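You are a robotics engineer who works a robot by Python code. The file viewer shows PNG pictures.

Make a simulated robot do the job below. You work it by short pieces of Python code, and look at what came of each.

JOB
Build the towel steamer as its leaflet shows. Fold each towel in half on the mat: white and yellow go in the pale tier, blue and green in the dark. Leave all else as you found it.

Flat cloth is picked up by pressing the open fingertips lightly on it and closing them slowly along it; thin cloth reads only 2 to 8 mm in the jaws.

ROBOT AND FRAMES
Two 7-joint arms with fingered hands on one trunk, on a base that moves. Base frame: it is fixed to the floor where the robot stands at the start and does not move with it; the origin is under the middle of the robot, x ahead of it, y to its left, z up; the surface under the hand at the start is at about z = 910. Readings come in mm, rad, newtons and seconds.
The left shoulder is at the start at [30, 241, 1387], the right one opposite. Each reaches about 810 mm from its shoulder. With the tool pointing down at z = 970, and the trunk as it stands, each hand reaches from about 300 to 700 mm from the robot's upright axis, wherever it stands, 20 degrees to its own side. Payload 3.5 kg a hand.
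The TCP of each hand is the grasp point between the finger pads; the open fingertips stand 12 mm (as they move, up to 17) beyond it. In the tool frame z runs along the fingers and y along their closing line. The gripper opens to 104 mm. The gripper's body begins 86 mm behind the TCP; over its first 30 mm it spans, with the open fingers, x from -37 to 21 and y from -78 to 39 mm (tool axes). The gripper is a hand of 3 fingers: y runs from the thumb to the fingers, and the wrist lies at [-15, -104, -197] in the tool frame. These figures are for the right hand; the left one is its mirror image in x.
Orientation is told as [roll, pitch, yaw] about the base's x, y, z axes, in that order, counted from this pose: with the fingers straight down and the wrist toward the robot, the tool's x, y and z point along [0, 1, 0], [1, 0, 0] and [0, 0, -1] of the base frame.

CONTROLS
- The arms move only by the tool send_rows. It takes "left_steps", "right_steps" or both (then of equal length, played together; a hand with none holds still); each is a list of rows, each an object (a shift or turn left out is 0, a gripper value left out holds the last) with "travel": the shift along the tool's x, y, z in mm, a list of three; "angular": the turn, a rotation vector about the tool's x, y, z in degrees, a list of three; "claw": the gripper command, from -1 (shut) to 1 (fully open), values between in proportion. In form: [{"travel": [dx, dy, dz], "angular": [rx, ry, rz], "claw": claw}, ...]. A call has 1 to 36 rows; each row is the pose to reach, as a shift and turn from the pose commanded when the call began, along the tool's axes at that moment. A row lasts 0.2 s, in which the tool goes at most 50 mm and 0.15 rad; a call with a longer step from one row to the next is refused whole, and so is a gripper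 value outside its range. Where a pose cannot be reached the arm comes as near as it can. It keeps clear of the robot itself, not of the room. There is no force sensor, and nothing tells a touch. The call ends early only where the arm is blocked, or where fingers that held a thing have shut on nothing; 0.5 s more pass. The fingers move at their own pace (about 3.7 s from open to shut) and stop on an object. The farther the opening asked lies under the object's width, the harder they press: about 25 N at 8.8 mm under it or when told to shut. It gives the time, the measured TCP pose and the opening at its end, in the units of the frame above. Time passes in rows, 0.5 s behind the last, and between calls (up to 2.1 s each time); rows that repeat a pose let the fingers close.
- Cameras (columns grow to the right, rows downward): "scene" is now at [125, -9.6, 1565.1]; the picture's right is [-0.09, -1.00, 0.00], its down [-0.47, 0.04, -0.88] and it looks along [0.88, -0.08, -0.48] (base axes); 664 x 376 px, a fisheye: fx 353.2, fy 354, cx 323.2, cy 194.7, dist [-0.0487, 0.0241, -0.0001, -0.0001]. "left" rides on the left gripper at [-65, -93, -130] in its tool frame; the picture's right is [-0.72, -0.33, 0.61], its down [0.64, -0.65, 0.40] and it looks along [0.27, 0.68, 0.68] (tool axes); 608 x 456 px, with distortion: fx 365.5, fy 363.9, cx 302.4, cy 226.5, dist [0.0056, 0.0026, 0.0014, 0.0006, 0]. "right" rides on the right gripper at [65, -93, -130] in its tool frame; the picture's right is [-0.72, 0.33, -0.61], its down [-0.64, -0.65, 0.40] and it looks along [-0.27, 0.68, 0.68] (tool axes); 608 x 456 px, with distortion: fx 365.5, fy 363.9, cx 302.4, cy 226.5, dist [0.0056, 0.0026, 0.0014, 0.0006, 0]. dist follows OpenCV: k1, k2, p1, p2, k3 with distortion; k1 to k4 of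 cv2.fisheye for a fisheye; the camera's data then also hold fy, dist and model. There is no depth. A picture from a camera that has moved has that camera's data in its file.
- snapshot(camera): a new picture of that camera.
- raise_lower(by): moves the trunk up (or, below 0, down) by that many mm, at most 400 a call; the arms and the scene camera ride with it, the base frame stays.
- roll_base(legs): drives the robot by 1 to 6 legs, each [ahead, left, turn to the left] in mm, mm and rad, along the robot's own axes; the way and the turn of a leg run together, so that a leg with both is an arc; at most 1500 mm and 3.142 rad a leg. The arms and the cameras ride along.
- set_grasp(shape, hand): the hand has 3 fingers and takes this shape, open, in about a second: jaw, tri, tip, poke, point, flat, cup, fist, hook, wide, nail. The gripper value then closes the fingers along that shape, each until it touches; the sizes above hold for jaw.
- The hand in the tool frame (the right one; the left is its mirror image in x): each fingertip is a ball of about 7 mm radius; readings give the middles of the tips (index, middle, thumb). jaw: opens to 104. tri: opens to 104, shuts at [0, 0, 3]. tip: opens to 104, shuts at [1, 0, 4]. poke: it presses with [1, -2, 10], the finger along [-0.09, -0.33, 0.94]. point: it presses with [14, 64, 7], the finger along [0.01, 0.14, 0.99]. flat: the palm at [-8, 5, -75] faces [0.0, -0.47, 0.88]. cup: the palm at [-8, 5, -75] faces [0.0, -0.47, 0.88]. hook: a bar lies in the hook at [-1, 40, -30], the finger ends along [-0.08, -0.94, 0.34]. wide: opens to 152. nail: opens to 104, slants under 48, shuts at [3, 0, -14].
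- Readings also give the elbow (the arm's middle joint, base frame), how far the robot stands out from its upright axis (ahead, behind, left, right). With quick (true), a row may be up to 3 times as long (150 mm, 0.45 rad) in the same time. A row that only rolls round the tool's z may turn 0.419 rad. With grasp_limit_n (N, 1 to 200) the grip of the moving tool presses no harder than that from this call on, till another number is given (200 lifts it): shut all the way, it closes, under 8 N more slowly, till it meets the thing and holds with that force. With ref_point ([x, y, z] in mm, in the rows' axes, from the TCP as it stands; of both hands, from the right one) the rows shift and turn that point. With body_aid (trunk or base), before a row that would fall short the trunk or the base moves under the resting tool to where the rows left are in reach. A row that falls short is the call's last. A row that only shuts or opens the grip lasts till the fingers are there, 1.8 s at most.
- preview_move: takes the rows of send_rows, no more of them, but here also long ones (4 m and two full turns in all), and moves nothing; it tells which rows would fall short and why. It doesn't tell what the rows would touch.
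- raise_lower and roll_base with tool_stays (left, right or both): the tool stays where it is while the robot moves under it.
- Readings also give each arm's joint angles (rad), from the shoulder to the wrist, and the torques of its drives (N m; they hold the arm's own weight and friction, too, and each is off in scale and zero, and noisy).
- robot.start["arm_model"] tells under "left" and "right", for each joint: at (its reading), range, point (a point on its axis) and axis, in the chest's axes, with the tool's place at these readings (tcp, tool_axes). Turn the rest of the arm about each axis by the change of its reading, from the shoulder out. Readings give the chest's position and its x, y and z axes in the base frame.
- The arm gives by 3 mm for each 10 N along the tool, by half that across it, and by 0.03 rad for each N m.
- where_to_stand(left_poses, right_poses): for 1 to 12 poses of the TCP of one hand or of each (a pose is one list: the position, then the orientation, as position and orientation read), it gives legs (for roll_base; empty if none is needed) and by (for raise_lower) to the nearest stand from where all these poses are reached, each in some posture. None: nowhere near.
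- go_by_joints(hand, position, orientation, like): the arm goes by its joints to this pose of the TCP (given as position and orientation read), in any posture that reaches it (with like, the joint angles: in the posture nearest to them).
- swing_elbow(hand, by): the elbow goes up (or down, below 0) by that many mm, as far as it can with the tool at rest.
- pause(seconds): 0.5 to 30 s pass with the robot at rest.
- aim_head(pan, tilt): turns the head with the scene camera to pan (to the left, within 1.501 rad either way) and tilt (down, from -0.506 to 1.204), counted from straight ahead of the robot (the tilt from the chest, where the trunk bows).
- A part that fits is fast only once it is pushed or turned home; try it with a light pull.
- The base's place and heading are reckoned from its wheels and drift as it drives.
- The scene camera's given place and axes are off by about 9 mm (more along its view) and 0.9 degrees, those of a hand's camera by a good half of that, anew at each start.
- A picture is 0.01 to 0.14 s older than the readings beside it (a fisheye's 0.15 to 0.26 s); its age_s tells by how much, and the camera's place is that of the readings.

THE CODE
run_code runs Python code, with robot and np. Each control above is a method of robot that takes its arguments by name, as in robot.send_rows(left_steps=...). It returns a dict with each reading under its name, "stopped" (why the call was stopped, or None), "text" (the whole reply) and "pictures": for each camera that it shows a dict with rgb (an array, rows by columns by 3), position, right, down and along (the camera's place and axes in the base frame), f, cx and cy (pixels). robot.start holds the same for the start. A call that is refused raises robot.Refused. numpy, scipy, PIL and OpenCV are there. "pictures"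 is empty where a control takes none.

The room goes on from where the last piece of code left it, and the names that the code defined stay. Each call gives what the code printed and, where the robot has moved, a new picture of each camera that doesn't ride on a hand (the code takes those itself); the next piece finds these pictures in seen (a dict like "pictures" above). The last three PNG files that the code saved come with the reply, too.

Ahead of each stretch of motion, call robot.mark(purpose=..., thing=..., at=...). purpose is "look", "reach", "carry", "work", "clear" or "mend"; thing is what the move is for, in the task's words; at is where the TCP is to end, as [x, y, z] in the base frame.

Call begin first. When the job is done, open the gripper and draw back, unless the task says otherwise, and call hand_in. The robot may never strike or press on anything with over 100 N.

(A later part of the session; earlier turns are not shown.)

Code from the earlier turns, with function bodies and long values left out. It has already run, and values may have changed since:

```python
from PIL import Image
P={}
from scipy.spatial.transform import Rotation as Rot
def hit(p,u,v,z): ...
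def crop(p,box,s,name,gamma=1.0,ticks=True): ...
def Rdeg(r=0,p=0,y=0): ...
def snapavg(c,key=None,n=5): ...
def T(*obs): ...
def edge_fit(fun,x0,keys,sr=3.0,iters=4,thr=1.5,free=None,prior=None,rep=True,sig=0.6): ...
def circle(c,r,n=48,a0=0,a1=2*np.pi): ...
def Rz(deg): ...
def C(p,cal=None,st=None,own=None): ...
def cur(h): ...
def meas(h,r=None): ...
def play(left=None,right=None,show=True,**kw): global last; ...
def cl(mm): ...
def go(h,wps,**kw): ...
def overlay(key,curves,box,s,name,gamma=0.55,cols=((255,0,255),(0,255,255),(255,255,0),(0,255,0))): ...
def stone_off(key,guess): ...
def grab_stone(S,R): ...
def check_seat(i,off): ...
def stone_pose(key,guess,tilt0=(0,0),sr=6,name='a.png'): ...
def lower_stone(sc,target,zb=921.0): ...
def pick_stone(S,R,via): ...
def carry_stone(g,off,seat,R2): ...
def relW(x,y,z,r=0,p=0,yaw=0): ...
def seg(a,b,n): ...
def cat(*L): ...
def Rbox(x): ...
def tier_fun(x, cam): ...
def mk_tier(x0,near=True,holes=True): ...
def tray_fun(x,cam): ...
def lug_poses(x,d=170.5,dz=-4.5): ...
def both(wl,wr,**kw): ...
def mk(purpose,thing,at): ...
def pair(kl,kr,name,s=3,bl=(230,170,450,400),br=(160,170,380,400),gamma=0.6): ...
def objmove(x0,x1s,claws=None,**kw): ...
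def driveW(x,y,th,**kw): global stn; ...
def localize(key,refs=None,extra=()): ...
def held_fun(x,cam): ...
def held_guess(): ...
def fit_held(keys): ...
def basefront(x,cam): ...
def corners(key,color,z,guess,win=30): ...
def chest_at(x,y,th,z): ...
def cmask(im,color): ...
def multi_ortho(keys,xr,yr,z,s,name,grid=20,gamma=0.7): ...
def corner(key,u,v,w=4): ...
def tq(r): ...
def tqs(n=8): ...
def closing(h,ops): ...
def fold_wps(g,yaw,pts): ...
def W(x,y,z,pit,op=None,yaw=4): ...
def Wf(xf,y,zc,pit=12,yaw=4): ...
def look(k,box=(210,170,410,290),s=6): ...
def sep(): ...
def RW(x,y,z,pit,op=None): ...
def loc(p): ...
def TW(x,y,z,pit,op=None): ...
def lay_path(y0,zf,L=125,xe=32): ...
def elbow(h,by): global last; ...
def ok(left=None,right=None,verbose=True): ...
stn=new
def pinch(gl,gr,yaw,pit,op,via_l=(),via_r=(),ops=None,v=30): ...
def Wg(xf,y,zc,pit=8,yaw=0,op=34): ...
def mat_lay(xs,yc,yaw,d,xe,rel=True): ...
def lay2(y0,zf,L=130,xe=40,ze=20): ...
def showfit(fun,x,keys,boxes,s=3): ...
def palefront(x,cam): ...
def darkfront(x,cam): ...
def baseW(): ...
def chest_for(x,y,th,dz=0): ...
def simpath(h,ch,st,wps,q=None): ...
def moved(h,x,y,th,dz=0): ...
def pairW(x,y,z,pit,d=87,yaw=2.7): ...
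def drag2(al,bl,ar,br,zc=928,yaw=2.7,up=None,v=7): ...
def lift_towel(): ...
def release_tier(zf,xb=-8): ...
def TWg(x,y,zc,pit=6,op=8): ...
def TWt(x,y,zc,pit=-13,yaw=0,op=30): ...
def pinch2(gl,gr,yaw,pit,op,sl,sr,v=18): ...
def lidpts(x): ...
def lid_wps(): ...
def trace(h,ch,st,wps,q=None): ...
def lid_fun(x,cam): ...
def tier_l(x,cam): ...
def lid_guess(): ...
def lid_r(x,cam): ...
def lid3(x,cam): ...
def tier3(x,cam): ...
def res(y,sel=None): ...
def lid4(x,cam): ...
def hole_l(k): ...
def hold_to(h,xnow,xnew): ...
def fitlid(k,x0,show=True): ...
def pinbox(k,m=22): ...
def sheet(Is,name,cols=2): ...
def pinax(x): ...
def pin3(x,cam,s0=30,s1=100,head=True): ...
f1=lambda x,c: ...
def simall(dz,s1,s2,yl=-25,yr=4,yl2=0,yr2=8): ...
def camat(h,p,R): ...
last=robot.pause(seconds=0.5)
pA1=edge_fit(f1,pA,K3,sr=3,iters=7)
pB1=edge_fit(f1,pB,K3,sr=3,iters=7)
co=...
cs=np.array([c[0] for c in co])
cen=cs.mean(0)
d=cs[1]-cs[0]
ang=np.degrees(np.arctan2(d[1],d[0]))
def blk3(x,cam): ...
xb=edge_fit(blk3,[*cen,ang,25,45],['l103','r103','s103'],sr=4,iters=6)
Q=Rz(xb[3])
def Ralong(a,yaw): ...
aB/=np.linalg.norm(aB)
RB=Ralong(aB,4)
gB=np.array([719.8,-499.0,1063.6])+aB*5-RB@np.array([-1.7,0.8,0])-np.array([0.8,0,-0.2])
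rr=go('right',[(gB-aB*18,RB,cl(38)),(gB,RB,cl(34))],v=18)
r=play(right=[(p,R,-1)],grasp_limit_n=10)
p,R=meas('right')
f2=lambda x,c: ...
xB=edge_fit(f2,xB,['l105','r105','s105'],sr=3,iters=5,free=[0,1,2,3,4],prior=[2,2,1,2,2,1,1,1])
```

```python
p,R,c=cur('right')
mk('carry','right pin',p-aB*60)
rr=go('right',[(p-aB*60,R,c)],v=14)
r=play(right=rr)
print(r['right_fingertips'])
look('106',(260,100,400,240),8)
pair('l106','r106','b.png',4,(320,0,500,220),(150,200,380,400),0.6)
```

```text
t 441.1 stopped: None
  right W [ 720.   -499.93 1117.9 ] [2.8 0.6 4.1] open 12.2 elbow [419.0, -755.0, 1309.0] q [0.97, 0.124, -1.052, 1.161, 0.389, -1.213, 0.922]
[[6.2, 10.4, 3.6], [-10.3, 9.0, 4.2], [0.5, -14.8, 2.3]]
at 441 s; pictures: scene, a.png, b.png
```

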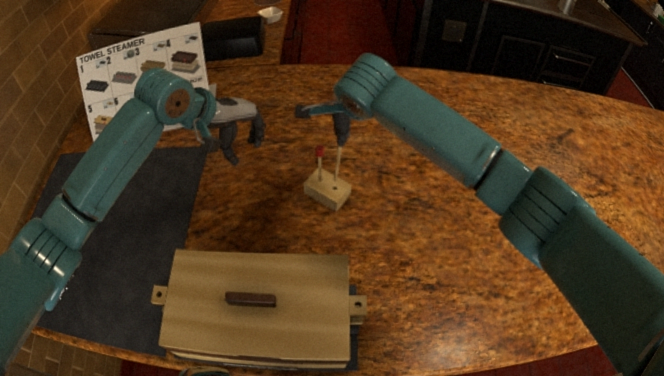

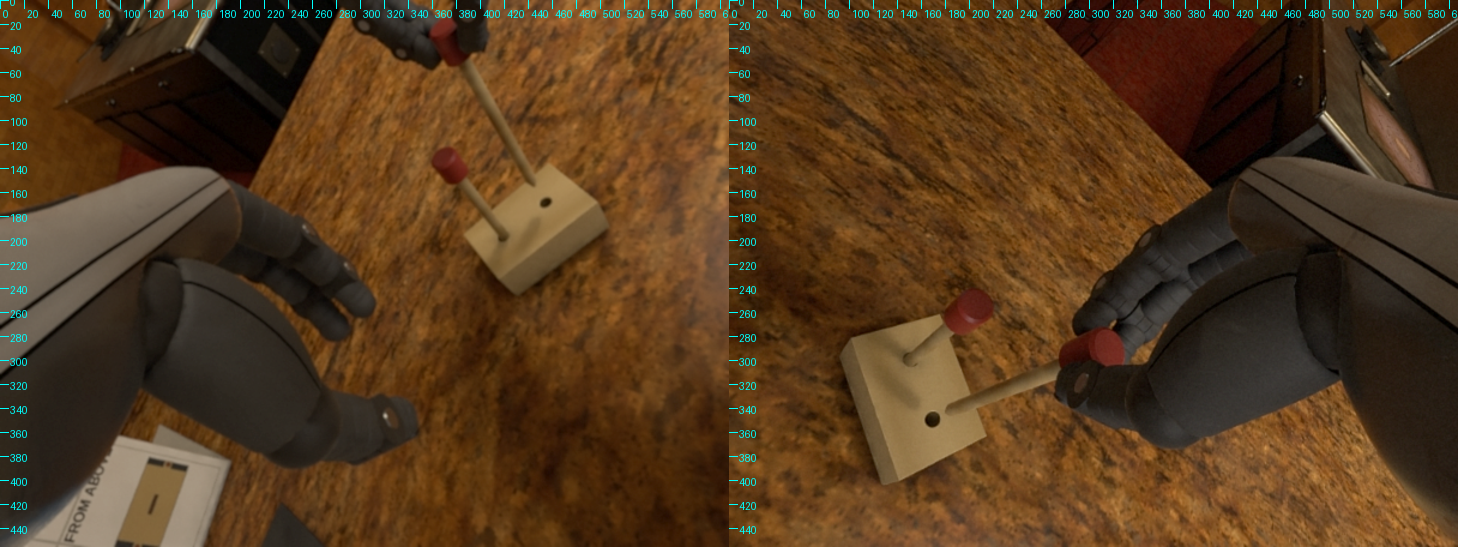

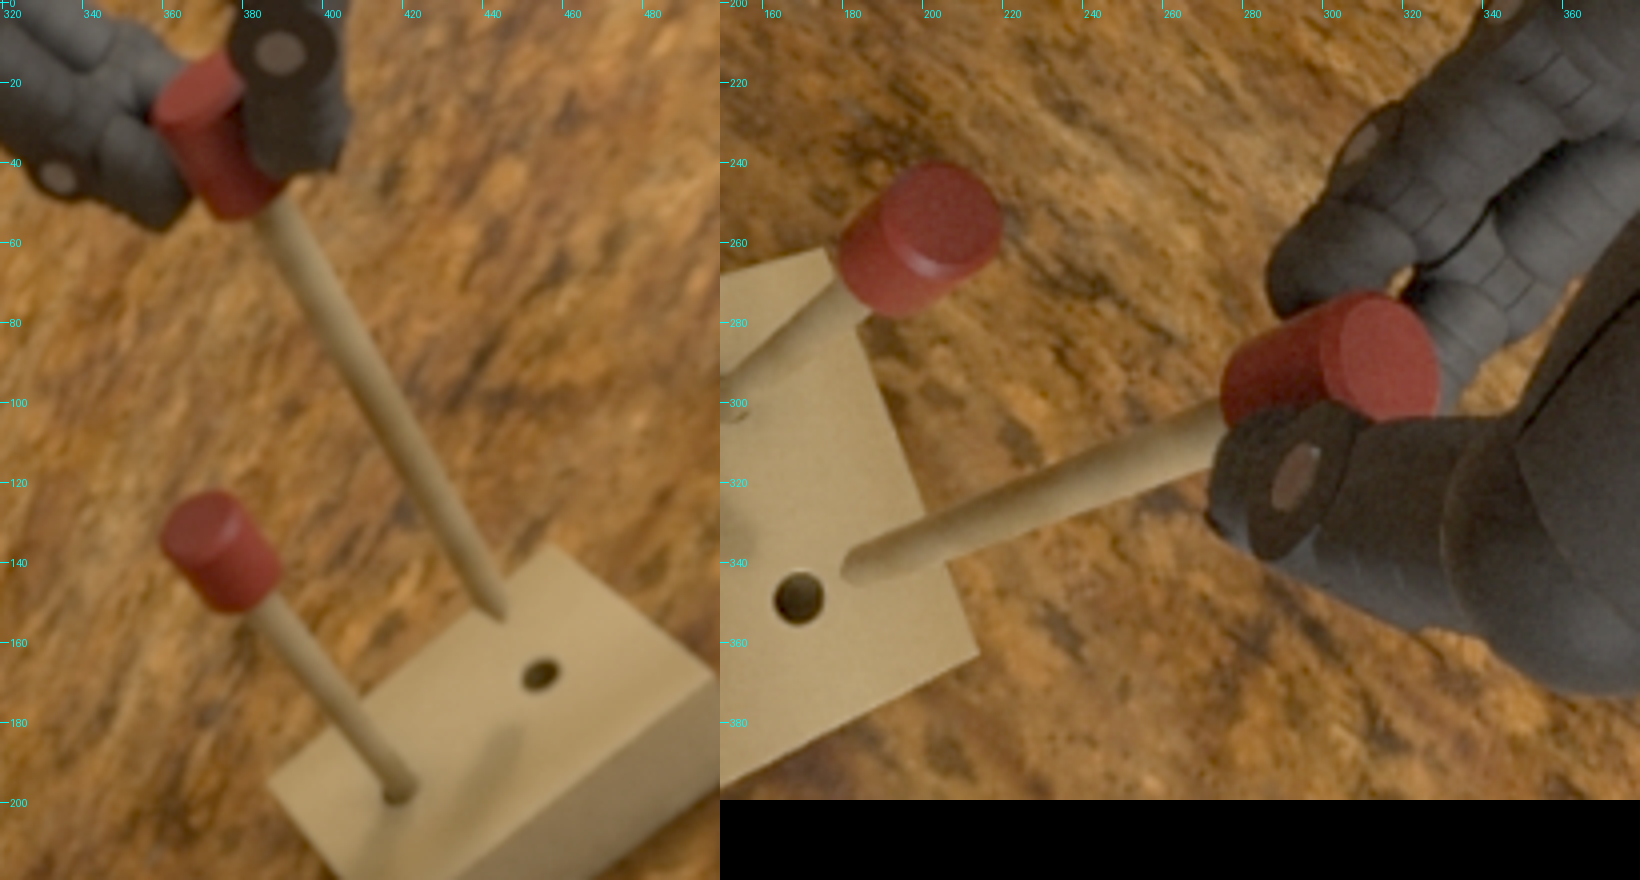

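```python
def pinh(x,cam,own):
    """pin held by hand 'own'; x=[top xyz, ax, ay, rh, lh, rs]"""
    c=np.array(x[:3],float); a=pinax(x); rh,lh,rs=x[5:8]
    v=c-cam['position']; v=v-a*(v@a); v/=np.linalg.norm(v); n=np.cross(a,v); L=[]
    arc=lambda cc,r,t0,t1,k:(lambda t:(cc+r*(np.cos(t)[:,None]*v+np.sin(t)[:,None]*n),-np.sin(t)[:,None]*v+np.cos(t)[:,None]*n))(np.radians(np.linspace(t0,t1,k)))
    s0=42 if cam['cam']==own else 34
    for sg in (1,-1): L.append(seg(c+a*s0+sg*n*rs,c+a*128+sg*n*rs,22))
    if cam['cam']!='scene':
        sg=1 if own=='right' else -1
        # side of the head that the thumb leaves free
        L.append(seg(c+a*4+SG[cam['cam']]*n*rh,c+a*(lh-3)+SG[cam['cam']]*n*rh,6))
        L.append(arc(c,rh-1.3,SG[cam['cam']]*0,SG[cam['cam']]*60,5))
        L.append(arc(c+a*(lh-0.5),rh-0.4,SG[cam['cam']]*115,SG[cam['cam']]*165,5))
    return cat(*L)
print(T(('l106',370,22.5),('r106',316.5,288.5)),T(('l106',444,153.5),('r106',182,341.5)))
a=T(('l106',370,22.5),('r106',316.5,288.5))[0]; b=T(('l106',444,153.5),('r106',182,341.5))[0]; d=(b-a)/(a[2]-b[2])
SG={'left':-1,'right':-1}
x0=[*a,np.degrees(d[0]),np.degrees(d[1]),9,20,4]
fr=lambda x,c: pinh(x,c,'right')
sheet([overlay('l106',[fr(x0,C('l106'))[0]],(345,0,470,180),7,None,0.7),overlay('r106',[fr(x0,C('r106'))[0]],(155,260,340,365),6,None,0.7)],'a.png')
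```

```text
(array([ 720.42, -501.68, 1124.  ]), [0.0, 0.0]) (array([ 717.58, -491.21,  979.15]), [0.5, 0.5])
at 441 s; pictures: none, as the robot has not moved
```

```python
def row(Is,name):
    S=Image.new('RGB',(sum(i.width for i in Is),max(i.height for i in Is))); x=0
    for i in Is: S.paste(i,(x,0)); x+=i.width
    S.save(name)
row([overlay('l106',[fr(x0,C('l106'))[0]],(345,0,470,180),6,None,0.7),overlay('r106',[fr(x0,C('r106'))[0]],(155,260,340,365),6,None,0.7)],'a.png')
```

```text
at 441 s; pictures: a.png
```

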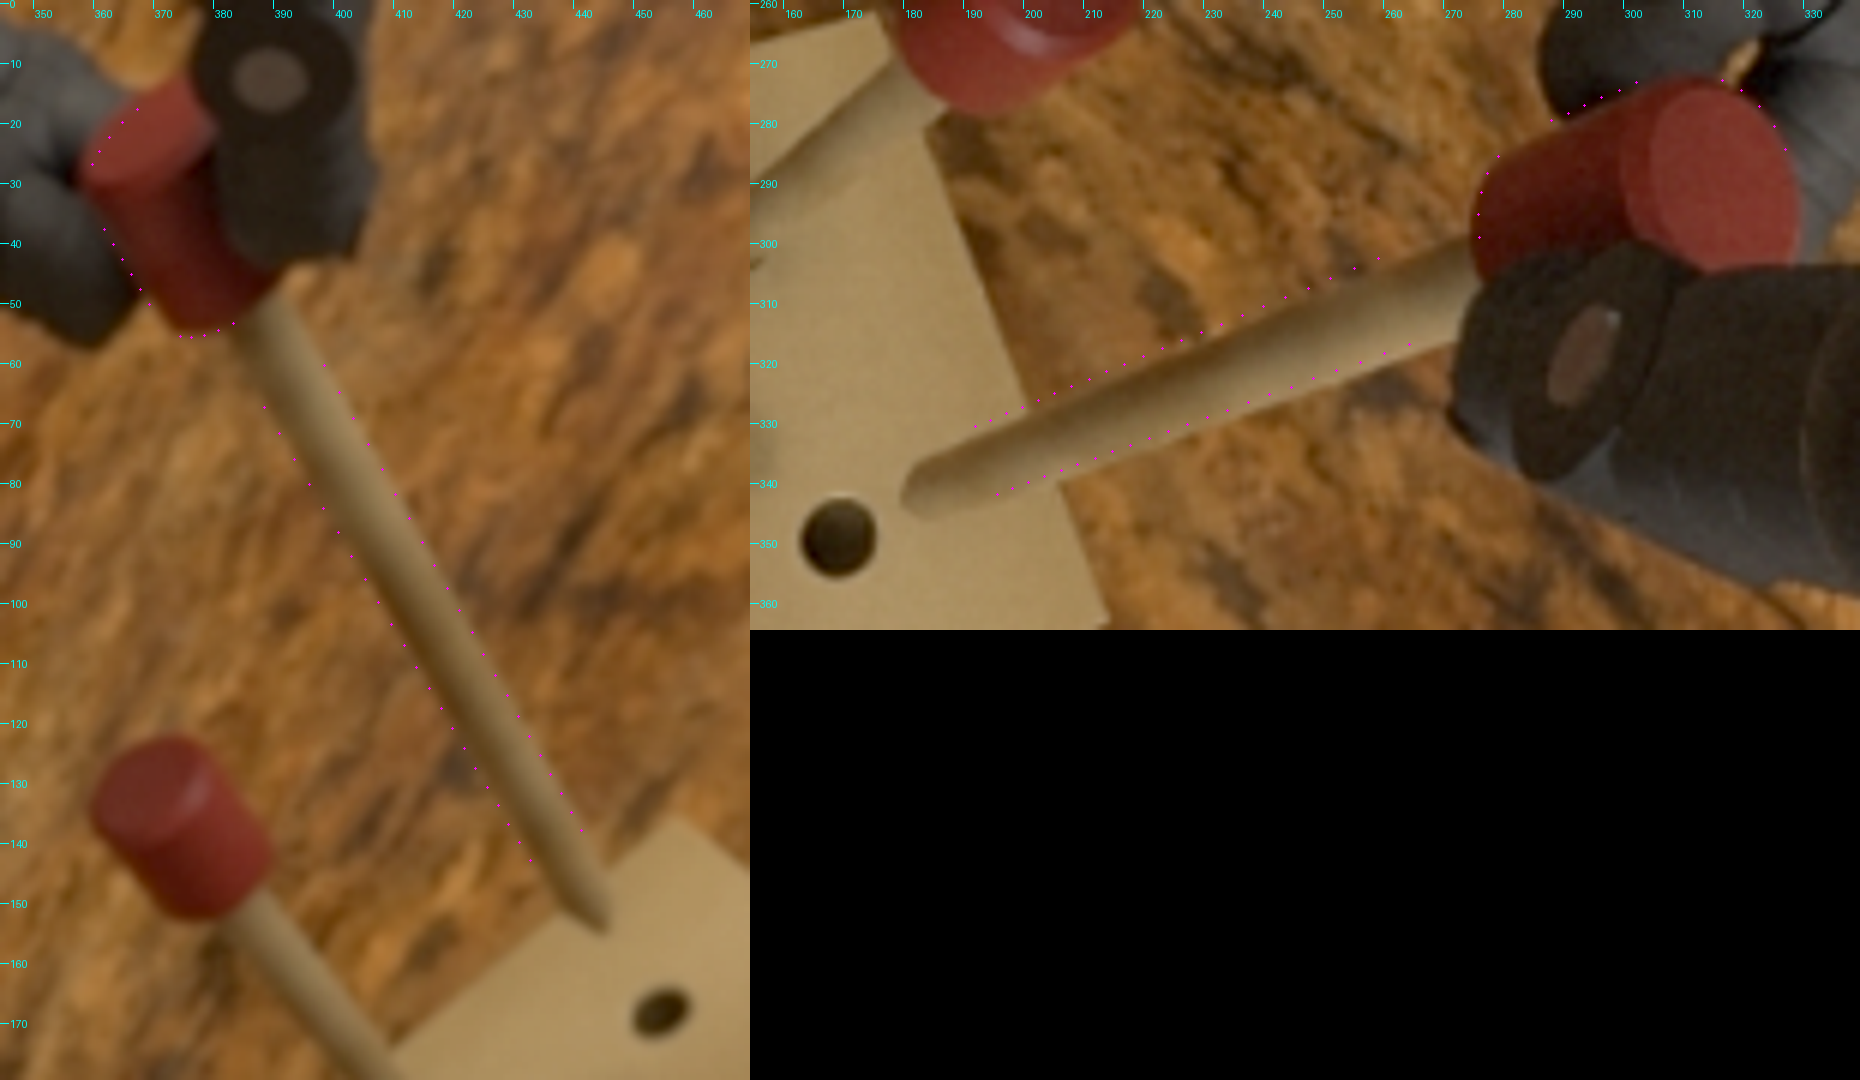

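```python
def holefit(k,x0,r=5.5,sr=4):
    import io,contextlib
    with contextlib.redirect_stdout(io.StringIO()) as f:
        x=edge_fit(lambda x,c: circle(x[:3],x[3],24),[*x0,r],[k],sr=sr,iters=6,free=[0,1,3])
    return x
for k in ('l106','r106','s106'): print(k,holefit(k,[718.2,-493.2,948.9],sr=3 if k[0]!='s' else 2))
def fs(x,c):
    X,Tg=pinh(x,c,'right')
    if c['cam']=='scene': return cat(*[(X[i:i+12],Tg[i:i+12]) for i in (3,25)])
    return X,Tg
for ks in (['l106','r106'],['l106','r106','s106']):
    xB=edge_fit(fs,x0,ks,sr=2.5,iters=6,free=[0,1,2,3,4,7])
    p,R=meas('right'); print('in tool',R.T@(np.array(xB[:3])-p),np.degrees(R.T@pinax(xB))[:2],'tip@148',R.T@(np.array(xB[:3])+148*pinax(xB)-p))
row([overlay('l106',[fs(xB,C('l106'))[0],np.array([xB[:3]+pinax(xB)*s for s in (0,140,145,150,155)])],(345,0,470,180),6,None,0.7),overlay('r106',[fs(xB,C('r106'))[0],np.array([xB[:3]+pinax(xB)*s for s in (0,140,145,150,155)])],(155,260,340,365),6,None,0.7)],'a.png')
overlay('s106',[fs(xB,C('s106'))[0],np.array([xB[:3]+pinax(xB)*s for s in (0,140,145,150,155)])],(300,130,360,215),12,'b.png',0.7)
```

```text
l106 [ 718.96 -492.49  948.9     4.05]
r106 [ 717.63 -492.32  948.9     4.75]
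s106 [ 717.82 -492.51  948.9     4.07]
fit [720.49, -502.12, 1123.65, 0.45, 2.49, 9.0, 20.0, 4.12] n 113 med 0.18
in tool [-1.94  0.27 -5.85] [-0.35  1.26] tip@148 [ -2.85   3.51 142.11]
fit [720.47, -502.11, 1123.7, 0.21, 2.69, 9.0, 20.0, 4.1] n 137 med 0.19
in tool [-1.92  0.25 -5.91] [-0.14  1.03] tip@148 [ -2.28   2.91 142.07]
at 441 s; pictures: a.png, b.png
```

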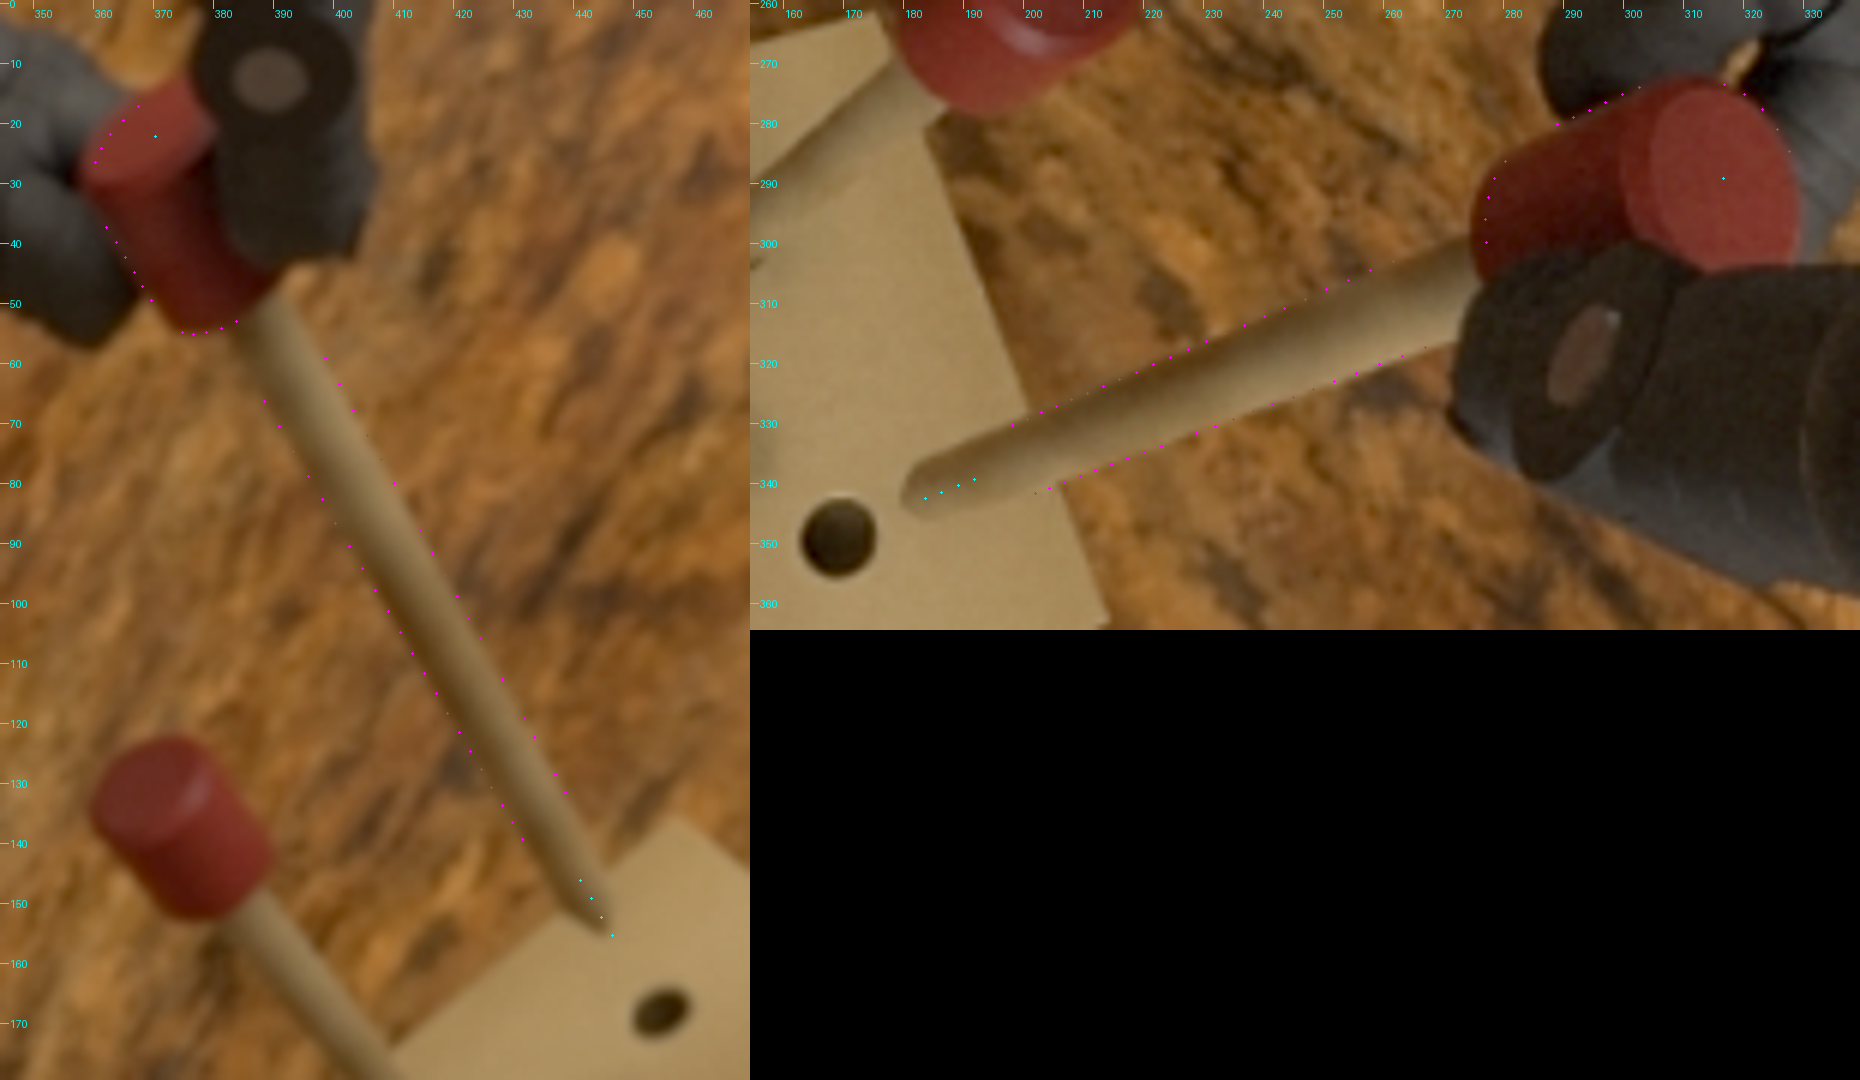

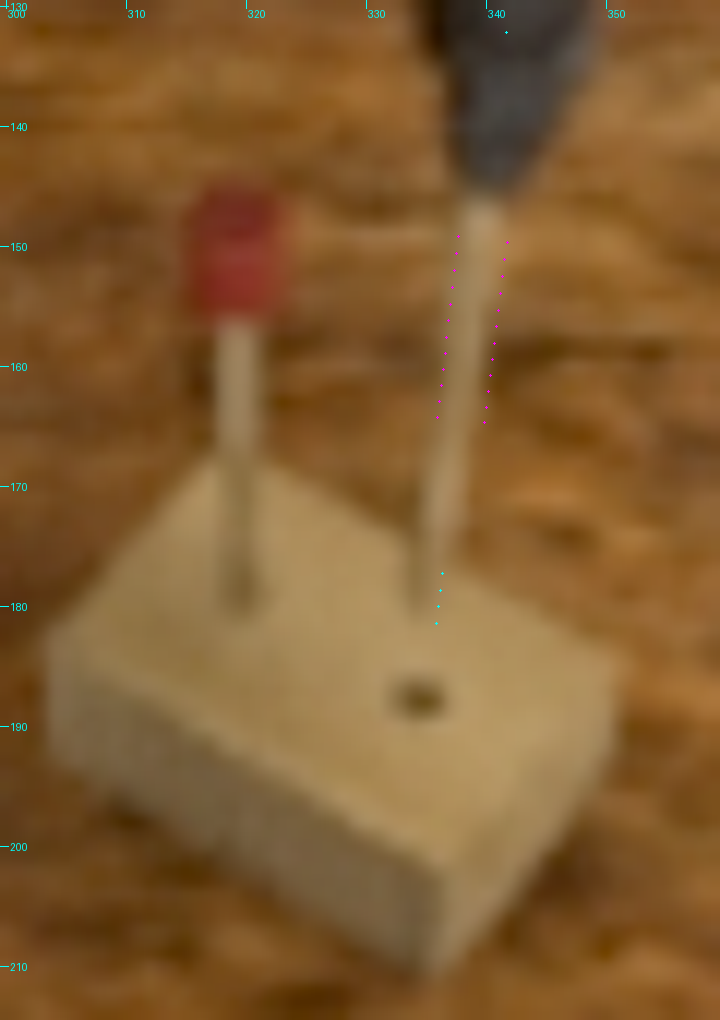

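```python
aA=np.array([0.047,0.009,-1]); aA/=np.linalg.norm(aA)
RA=Ralong(aA,-27); gA=np.array([732.8,-457.5,1064.2])+aA*5-RA@np.array([1.7,0.8,0])-np.array([0.8,0,-0.2])
mk('reach','left pin',gA-aA*32)
p,R,c=cur('right')
rr=go('right',[W(690,-530,1160,0,None,4.5),W(556,-584,1222,0,None,6)],blend=1.0)
ll=[cur('left')]*3+go('left',[(gA-aA*50+[-12,22,0],RA,cl(38)),(gA-aA*32,RA,cl(38))],blend=0.5,v=32)
ok(ll,rr)
r=play(ll,rr)
last=robot.pause(seconds=0.5)
look('107',(260,100,480,300),5)
```

```text
left elbow wall gap 504 min z 1273
right elbow min z 1301 end [ 400. -858. 1301.]
t 443.6 stopped: None
  left W [ 729.85 -459.01 1091.  ] [  1.6  -2.  -26.9] open 36.8 elbow [385.0, -284.0, 1296.0] q [0.897, -0.003, -0.812, 0.92, 0.51, -0.939, 0.093]
  right W [ 556.91 -584.03 1221.5 ] [0.2 0.1 5.9] open 12.2 elbow [384.0, -872.0, 1301.0] q [0.852, 0.517, -0.969, 2.201, 0.48, -1.826, 1.108]
at 444 s; pictures: scene, a.png, b.png
```

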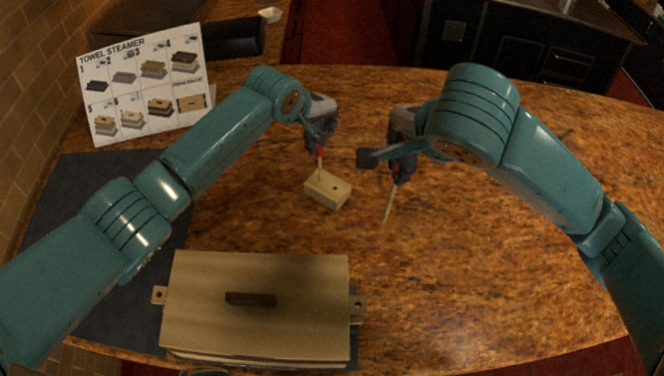

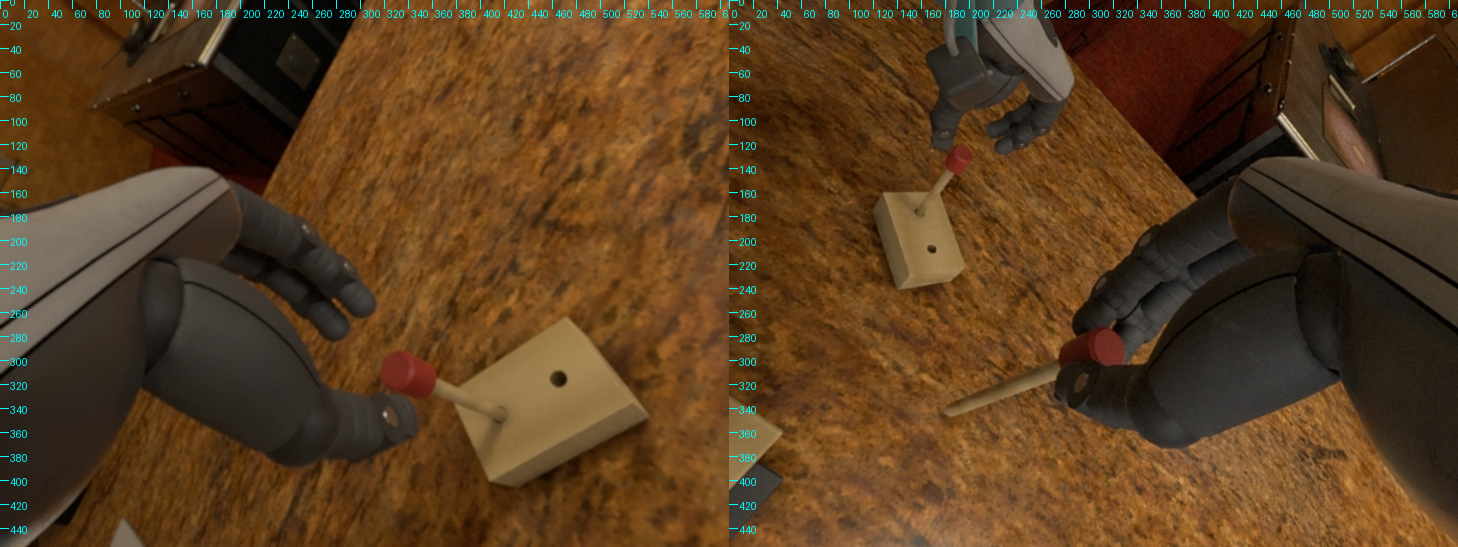

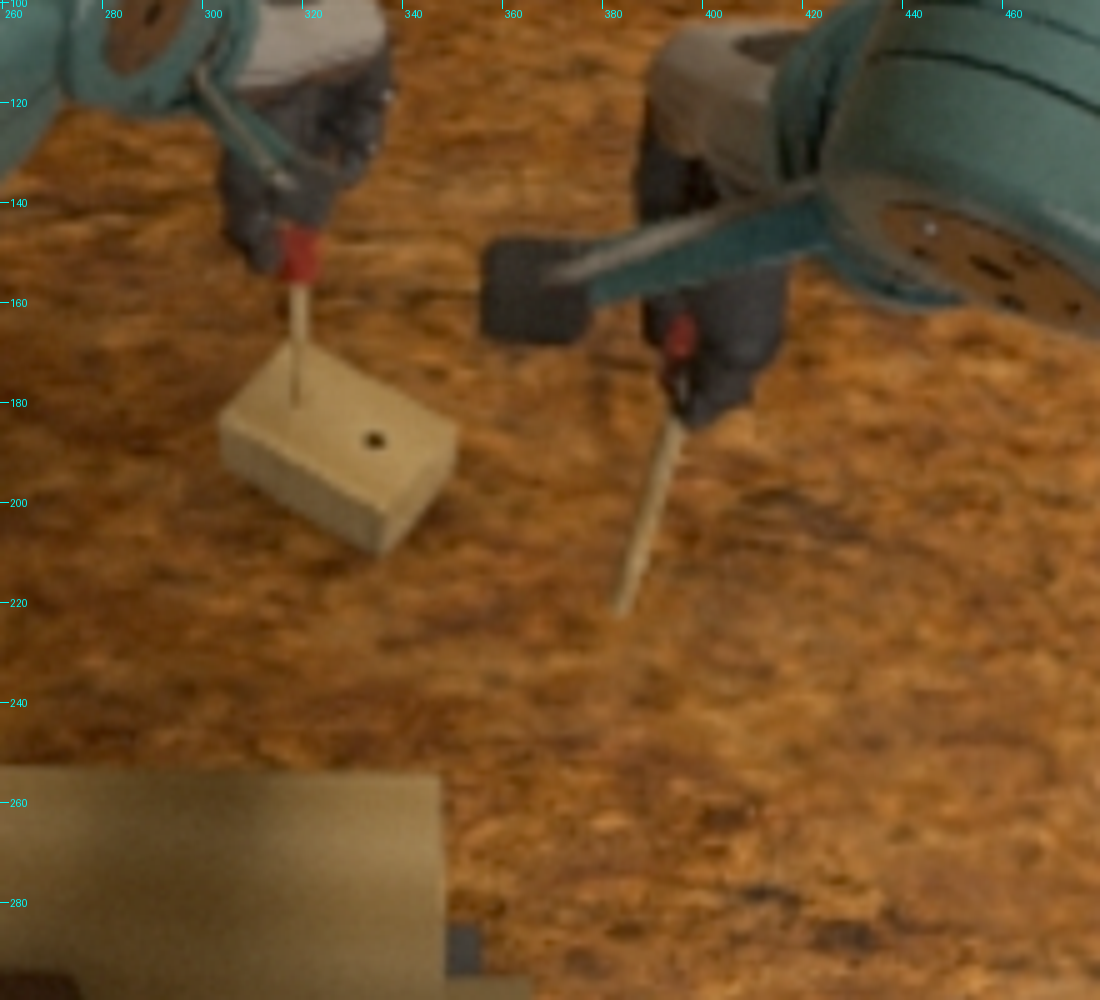

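```python
for k in ('l107','r107','s107'): print(k,holefit(k,[718.2,-493.2,948.9],sr=3 if k[0]!='s' else 2))
xA=edge_fit(f1,[732.4,-457.5,1064.2,2.7,0.5,8.7,19.3,4],['l107'],sr=4,iters=6,free=[0,1,3,4])
xA2=edge_fit(f1,xA,['l107','l106','l103'],sr=3,iters=6)
xA3=edge_fit(f1,xA,['l107','l106','r107','r106','r103','s106'],sr=3,iters=6)
p,R=meas('left'); print(R.T@(np.array(xA[:3])-p),np.degrees(R.T@pinax(xA))[:2])
print(p-cur('left')[0])
```

```text
l107 [ 718.68 -491.94  948.9     4.53]
r107 [ 717.66 -491.74  948.9     4.38]
s107 [ 718.29 -492.42  948.9     3.79]
fit [733.93, -457.29, 1064.2, 0.82, 0.54, 8.7, 19.3, 4.0] n 45 med 0.12
fit [733.3, -457.28, 1064.31, 1.69, 0.59, 8.78, 18.49, 4.05] n 130 med 0.28
fit [732.16, -457.41, 1064.75, 2.55, 0.63, 8.76, 19.07, 3.93] n 272 med 0.3
[ 2.32  1.98 26.76] [-0.75 -1.52]
[ 0.7   0.18 -0.49]
at 444 s; pictures: none, as the robot has not moved
```

```python
print(last['text']); print(cur('left')[0],cur('right')[0],stn)
snapavg('left','l107b',2); snapavg('right','r107b',2)
print(np.abs(P['l107b']['rgb'].astype(float)-P['l107']['rgb']).mean(),np.abs(P['r107b']['rgb'].astype(float)-P['r107']['rgb']).mean(),P['l107b']['position'],P['l107']['position'])
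```

```text
time: 444.1
left_position: [723.1, -480.3, 1090.8]
left_orientation: [0.028, -0.035, -0.49]
left_opening: 36.8
left_shape: jaw
left_fingertips: [[-6.1, 25.6, 4.0], [9.8, 26.7, 3.5], [0.1, -27.3, 3.4]]
left_joint angles: [0.897, -0.002, -0.812, 0.92, 0.51, -0.937, 0.093]
left_joint torques: [15.59, -2.33, 3.47, 4.13, -0.03, 0.58, -0.04]
left_elbow: [385.0, -284.0, 1296.0]
right_position: [547.7, -602.1, 1221.3]
right_orientation: [0.004, 0.002, 0.082]
right_opening: 11.8
right_shape: jaw
right_fingertips: [[6.2, 10.4, 3.6], [-10.3, 9.0, 4.2], [0.9, -14.7, 1.4]]
right_joint angles: [0.85, 0.517, -0.969, 2.201, 0.48, -1.826, 1.108]
right_joint torques: [9.73, 0.18, 3.8, 3.16, -0.54, 0.23, 0.01]
right_elbow: [384.0, -873.0, 1301.0]
trunk travel left (down, up): [-565.0, 189.0]
robot x, y, heading: [129.2, -518.1, 0.058]
stands out: [660.0, 240.0, 300.0, 440.0]
chest position: [130.4, -516.2, 1471.4]
chest axes: [[0.9986, 0.0522, -0.0095], [-0.0522, 0.9986, 0.0], [0.0095, 0.0005, 1.0]]
head pan, tilt: [0.0, 0.948]
[ 729.25 -458.89 1091.29] [ 556. -584. 1222.] 16
7.0415031548168665 3.205459853031702 [ 603.4 -494.7 1216.5] [ 603.4 -494.7 1216.5]
at 444 s; pictures: none, as the robot has not moved
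```

```python
aA=np.array([0.034,0.010,-1]); aA/=np.linalg.norm(aA)
RA=Ralong(aA,-27); gA=np.array([733.4,-457.3,1064.3])+aA*5-RA@np.array([1.8,0.3,0])-np.array([0.8,0.1,-0.5])
print(gA)
mk('reach','left pin',gA)
ll=go('left',[(gA-aA*16,RA,cl(36)),(gA,RA,cl(33))],v=18)
ok(ll,None)
r=play(left=ll)
r=play(left=[(gA,RA,-1)],grasp_limit_n=10)
print(r['left_fingertips'])
look('108',(260,100,480,300),4)
pair('l108','r108','b.png',4,(250,230,470,400),(100,80,260,260),0.6)
```

```text
[ 731.69 -458.82 1059.75]
left elbow wall gap 641 min z 1296
t 445.4 stopped: None
  left W [ 732.94 -458.65 1059.4 ] [  1.4  -1.6 -26.8] open 32.6 elbow [389.0, -294.0, 1303.0] q [0.925, -0.031, -0.89, 0.752, 0.585, -0.805, 0.07]
t 447.7 stopped: None
  left W [ 731.94 -458.37 1060.  ] [  1.4  -1.6 -26.8] open 7.4 elbow [388.0, -292.0, 1302.0] q [0.922, -0.026, -0.89, 0.766, 0.579, -0.812, 0.077]
[[-7.0, 11.7, 3.9], [11.5, 11.3, 4.6], [0.6, -13.0, 3.6]]
at 448 s; pictures: scene, a.png, b.png
```

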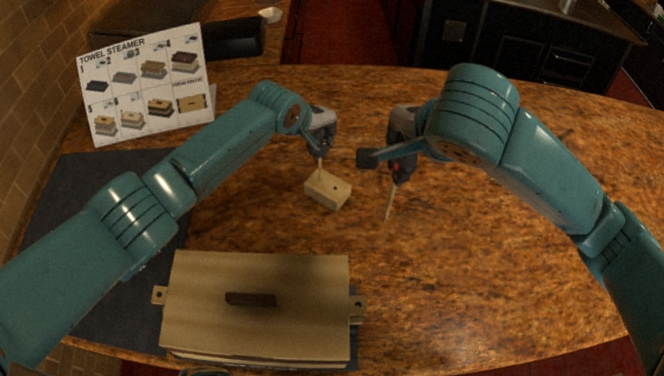

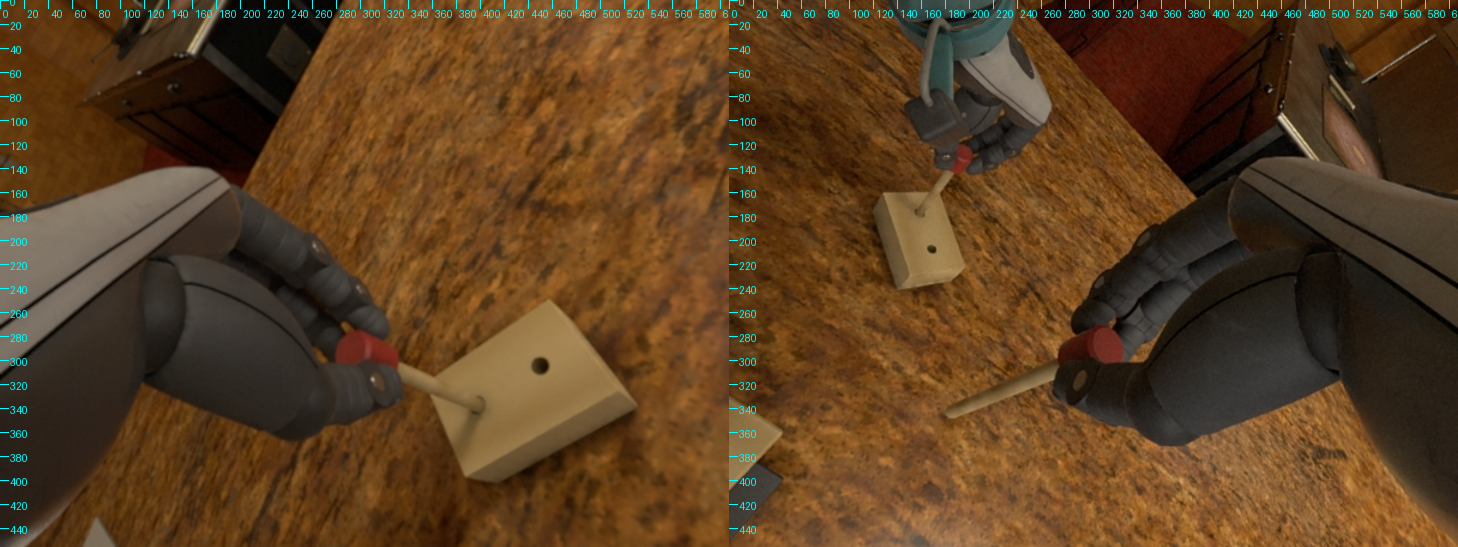

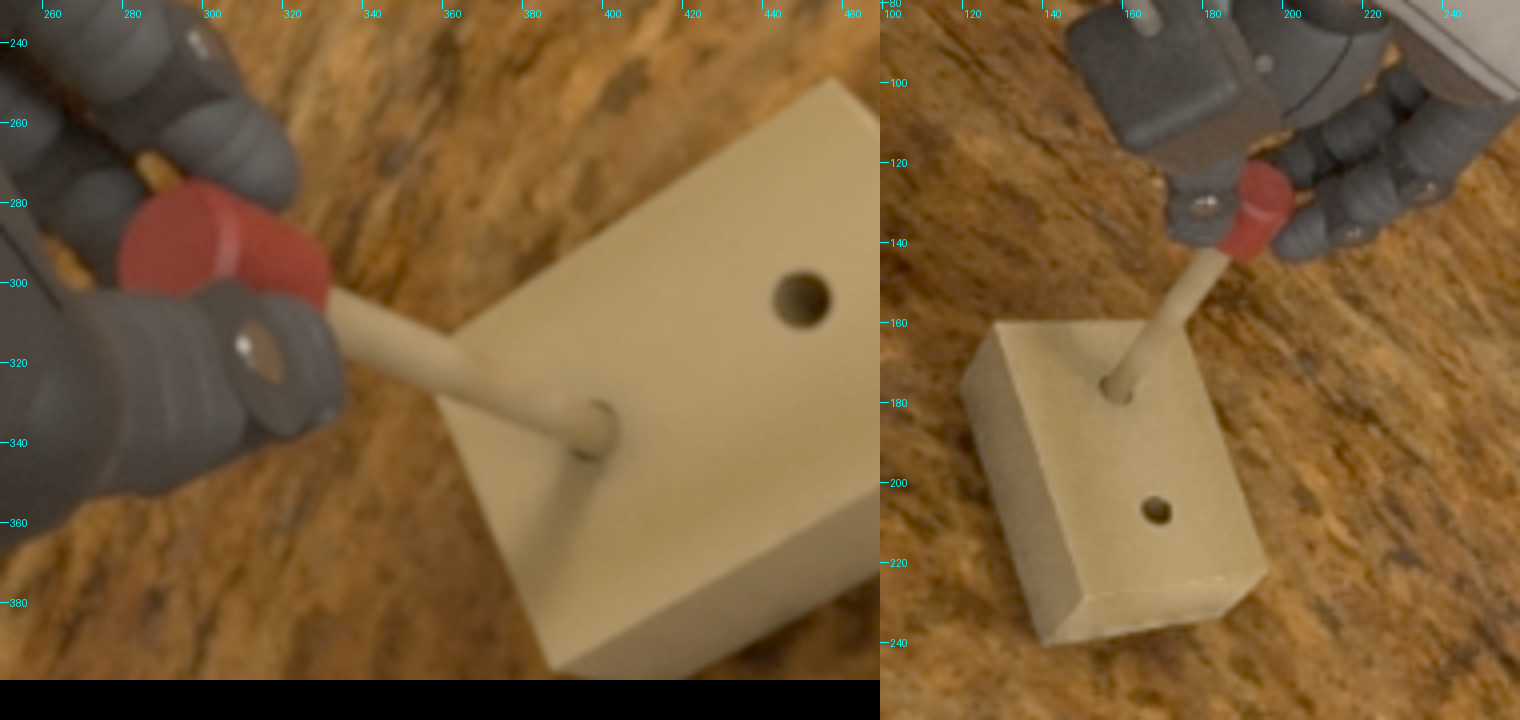

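```python
p,R,c=cur('left')
mk('carry','left pin',p-aA*60)
r=play(left=go('left',[(p-aA*60,R,c)],v=14))
print(r['left_fingertips'],r['right_fingertips'])
look('109',(260,100,480,300),4)
pair('l109','r109','b.png',4,(260,250,470,380),(120,60,340,360),0.6)
```

```text
t 449.4 stopped: None
  left W [ 730.06 -459.21 1120.5 ] [  1.4  -1.6 -26.9] open 7.4 elbow [393.0, -273.0, 1308.0] q [0.949, 0.037, -0.867, 0.995, 0.567, -1.009, 0.15]
[[-7.0, 11.7, 3.9], [11.5, 11.3, 4.6], [0.6, -13.0, 3.6]] [[5.6, 11.2, 4.0], [-10.3, 9.0, 4.2], [0.8, -14.7, 1.8]]
at 449 s; pictures: scene, a.png, b.png
```

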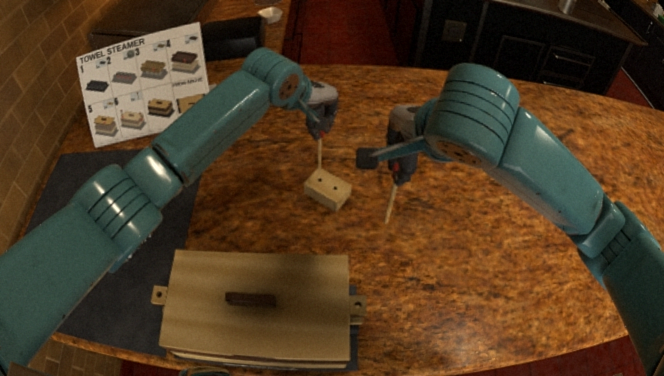

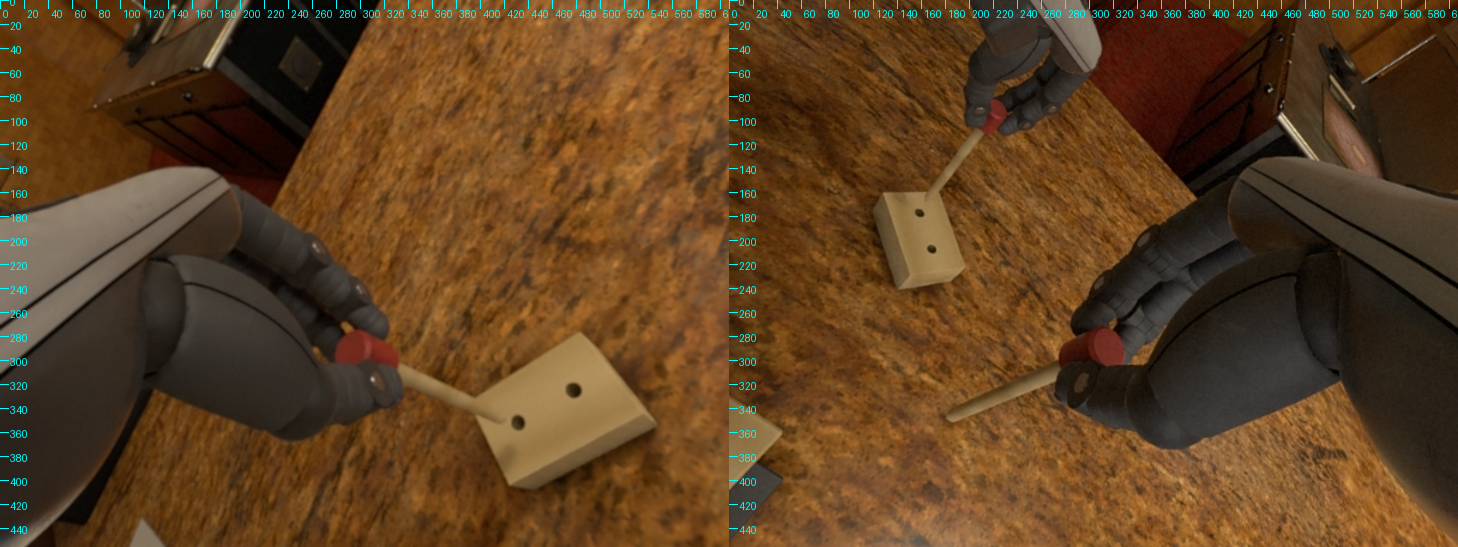

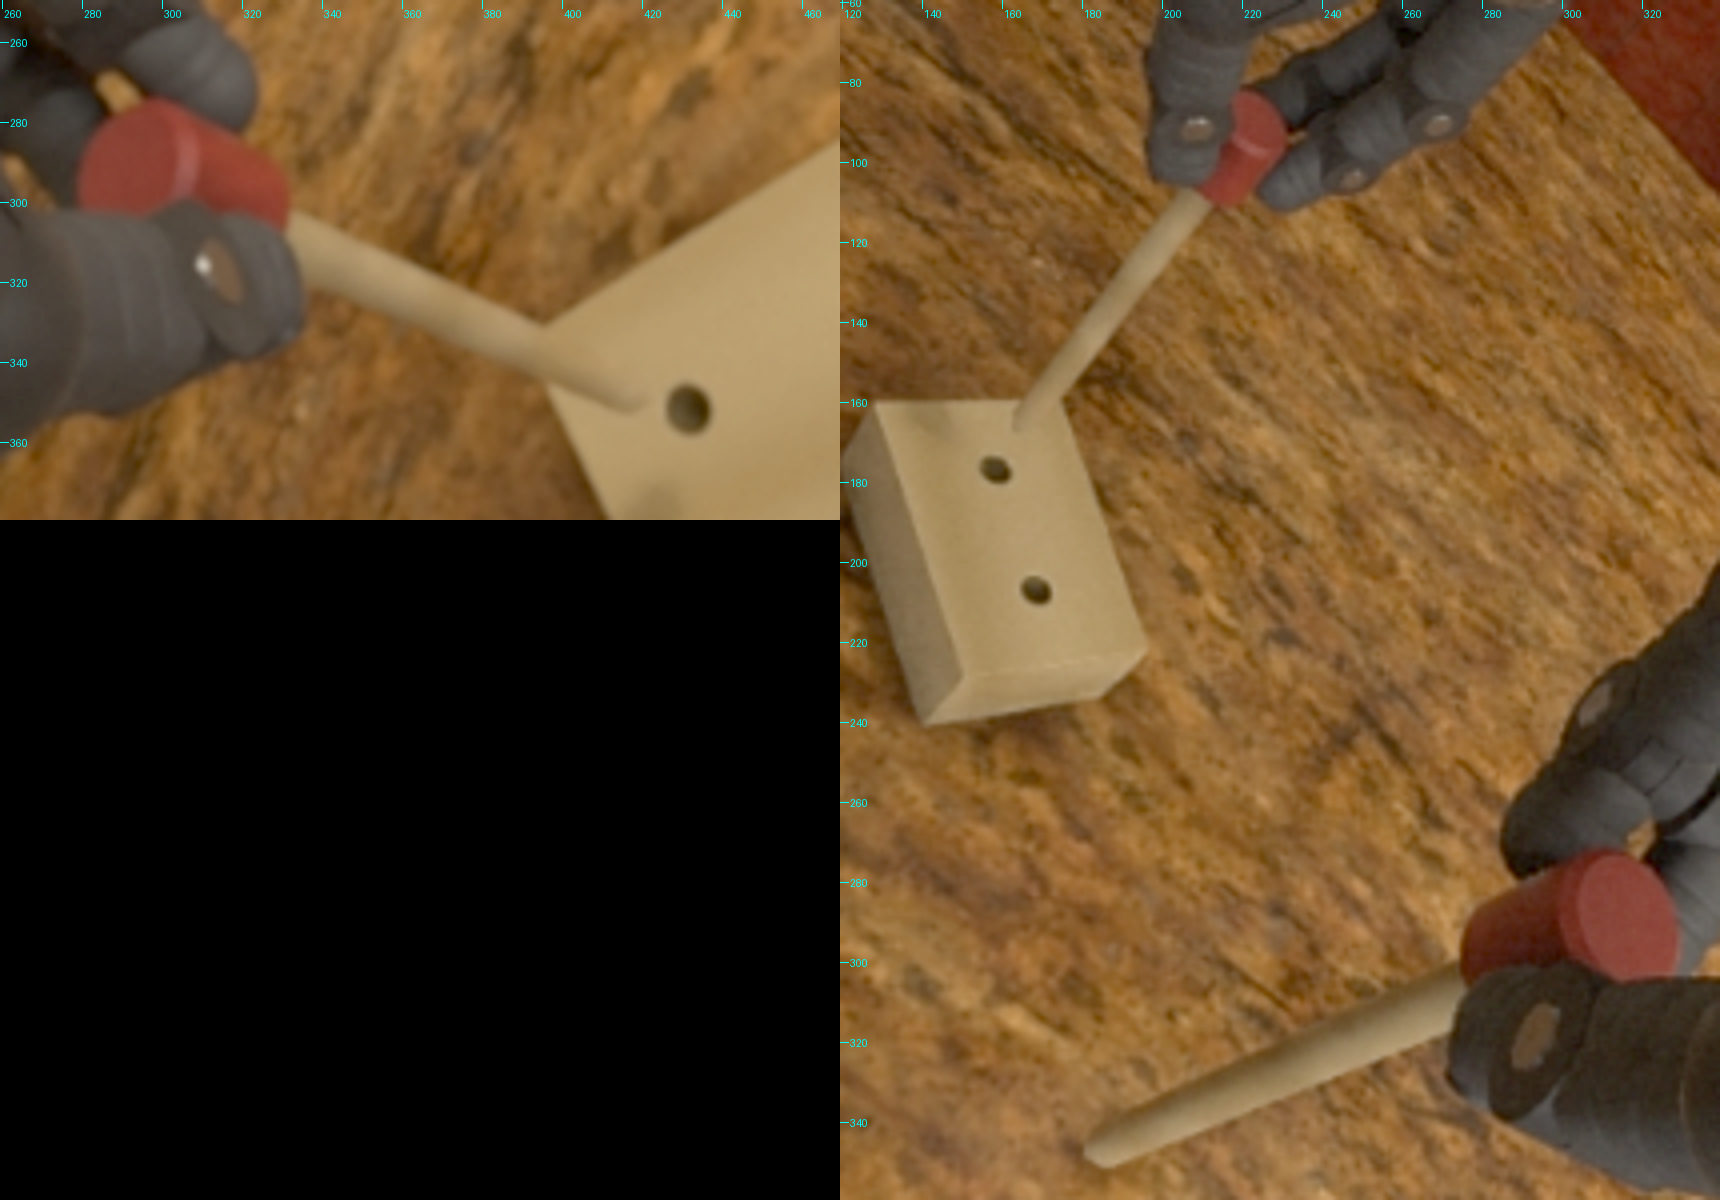

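```python
for k in ('l109','r109','s109'): print(k,holefit(k,[738.5,-456.0,948.9],sr=3 if k[0]!='s' else 2),holefit(k,[718.2,-492.5,948.9],sr=3 if k[0]!='s' else 2))
pl,Rl_=meas('left'); top=pl+Rl_@[1.9,0,-5]; al=Rl_[:,2]
x0=[*top,np.degrees(al[0]),np.degrees(al[1]),9,20,4]
SG={'left':1,'right':1}
def fl(x,c):
    X,Tg=pinh(x,c,'left')
    if c['cam']=='scene': return cat(*[(X[i:i+15],Tg[i:i+15]) for i in (3,25)])
    return X,Tg
xA=edge_fit(fl,x0,['l109','r109','s109'],sr=4,iters=7,free=[0,1,2,3,4,7])
print('in tool',Rl_.T@(np.array(xA[:3])-pl),np.degrees(Rl_.T@pinax(xA))[:2])
ax=lambda x:np.array([x[:3]+pinax(x)*s for s in (0,140,145,150,155)])
row([overlay('l109',[fl(xA,C('l109'))[0],ax(xA)],(270,265,440,365),6,None,0.7),overlay('r109',[fl(xA,C('r109'))[0],ax(xA)],(150,75,240,180),8,None,0.7)],'a.png')
row([crop(P[k],(172,325,212,360),12,None,0.7) for k in ('r106','r107','r108','r109')],'b.png')
```

```text
l109 [ 739.9  -455.54  948.9     4.48] [ 718.48 -491.85  948.9     4.44]
r109 [ 739.2  -455.57  948.9     4.45] [ 717.71 -491.7   948.9     4.39]
s109 [ 739.07 -456.43  948.9     3.75] [ 718.43 -493.09  948.9     3.65]
fit [731.23, -457.78, 1126.59, 0.16, 0.73, 9.0, 20.0, 3.88] n 143 med 0.21
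in tool [ 1.95  0.57 -6.03] [-0.65 -1.79]
at 449 s; pictures: a.png, b.png
```

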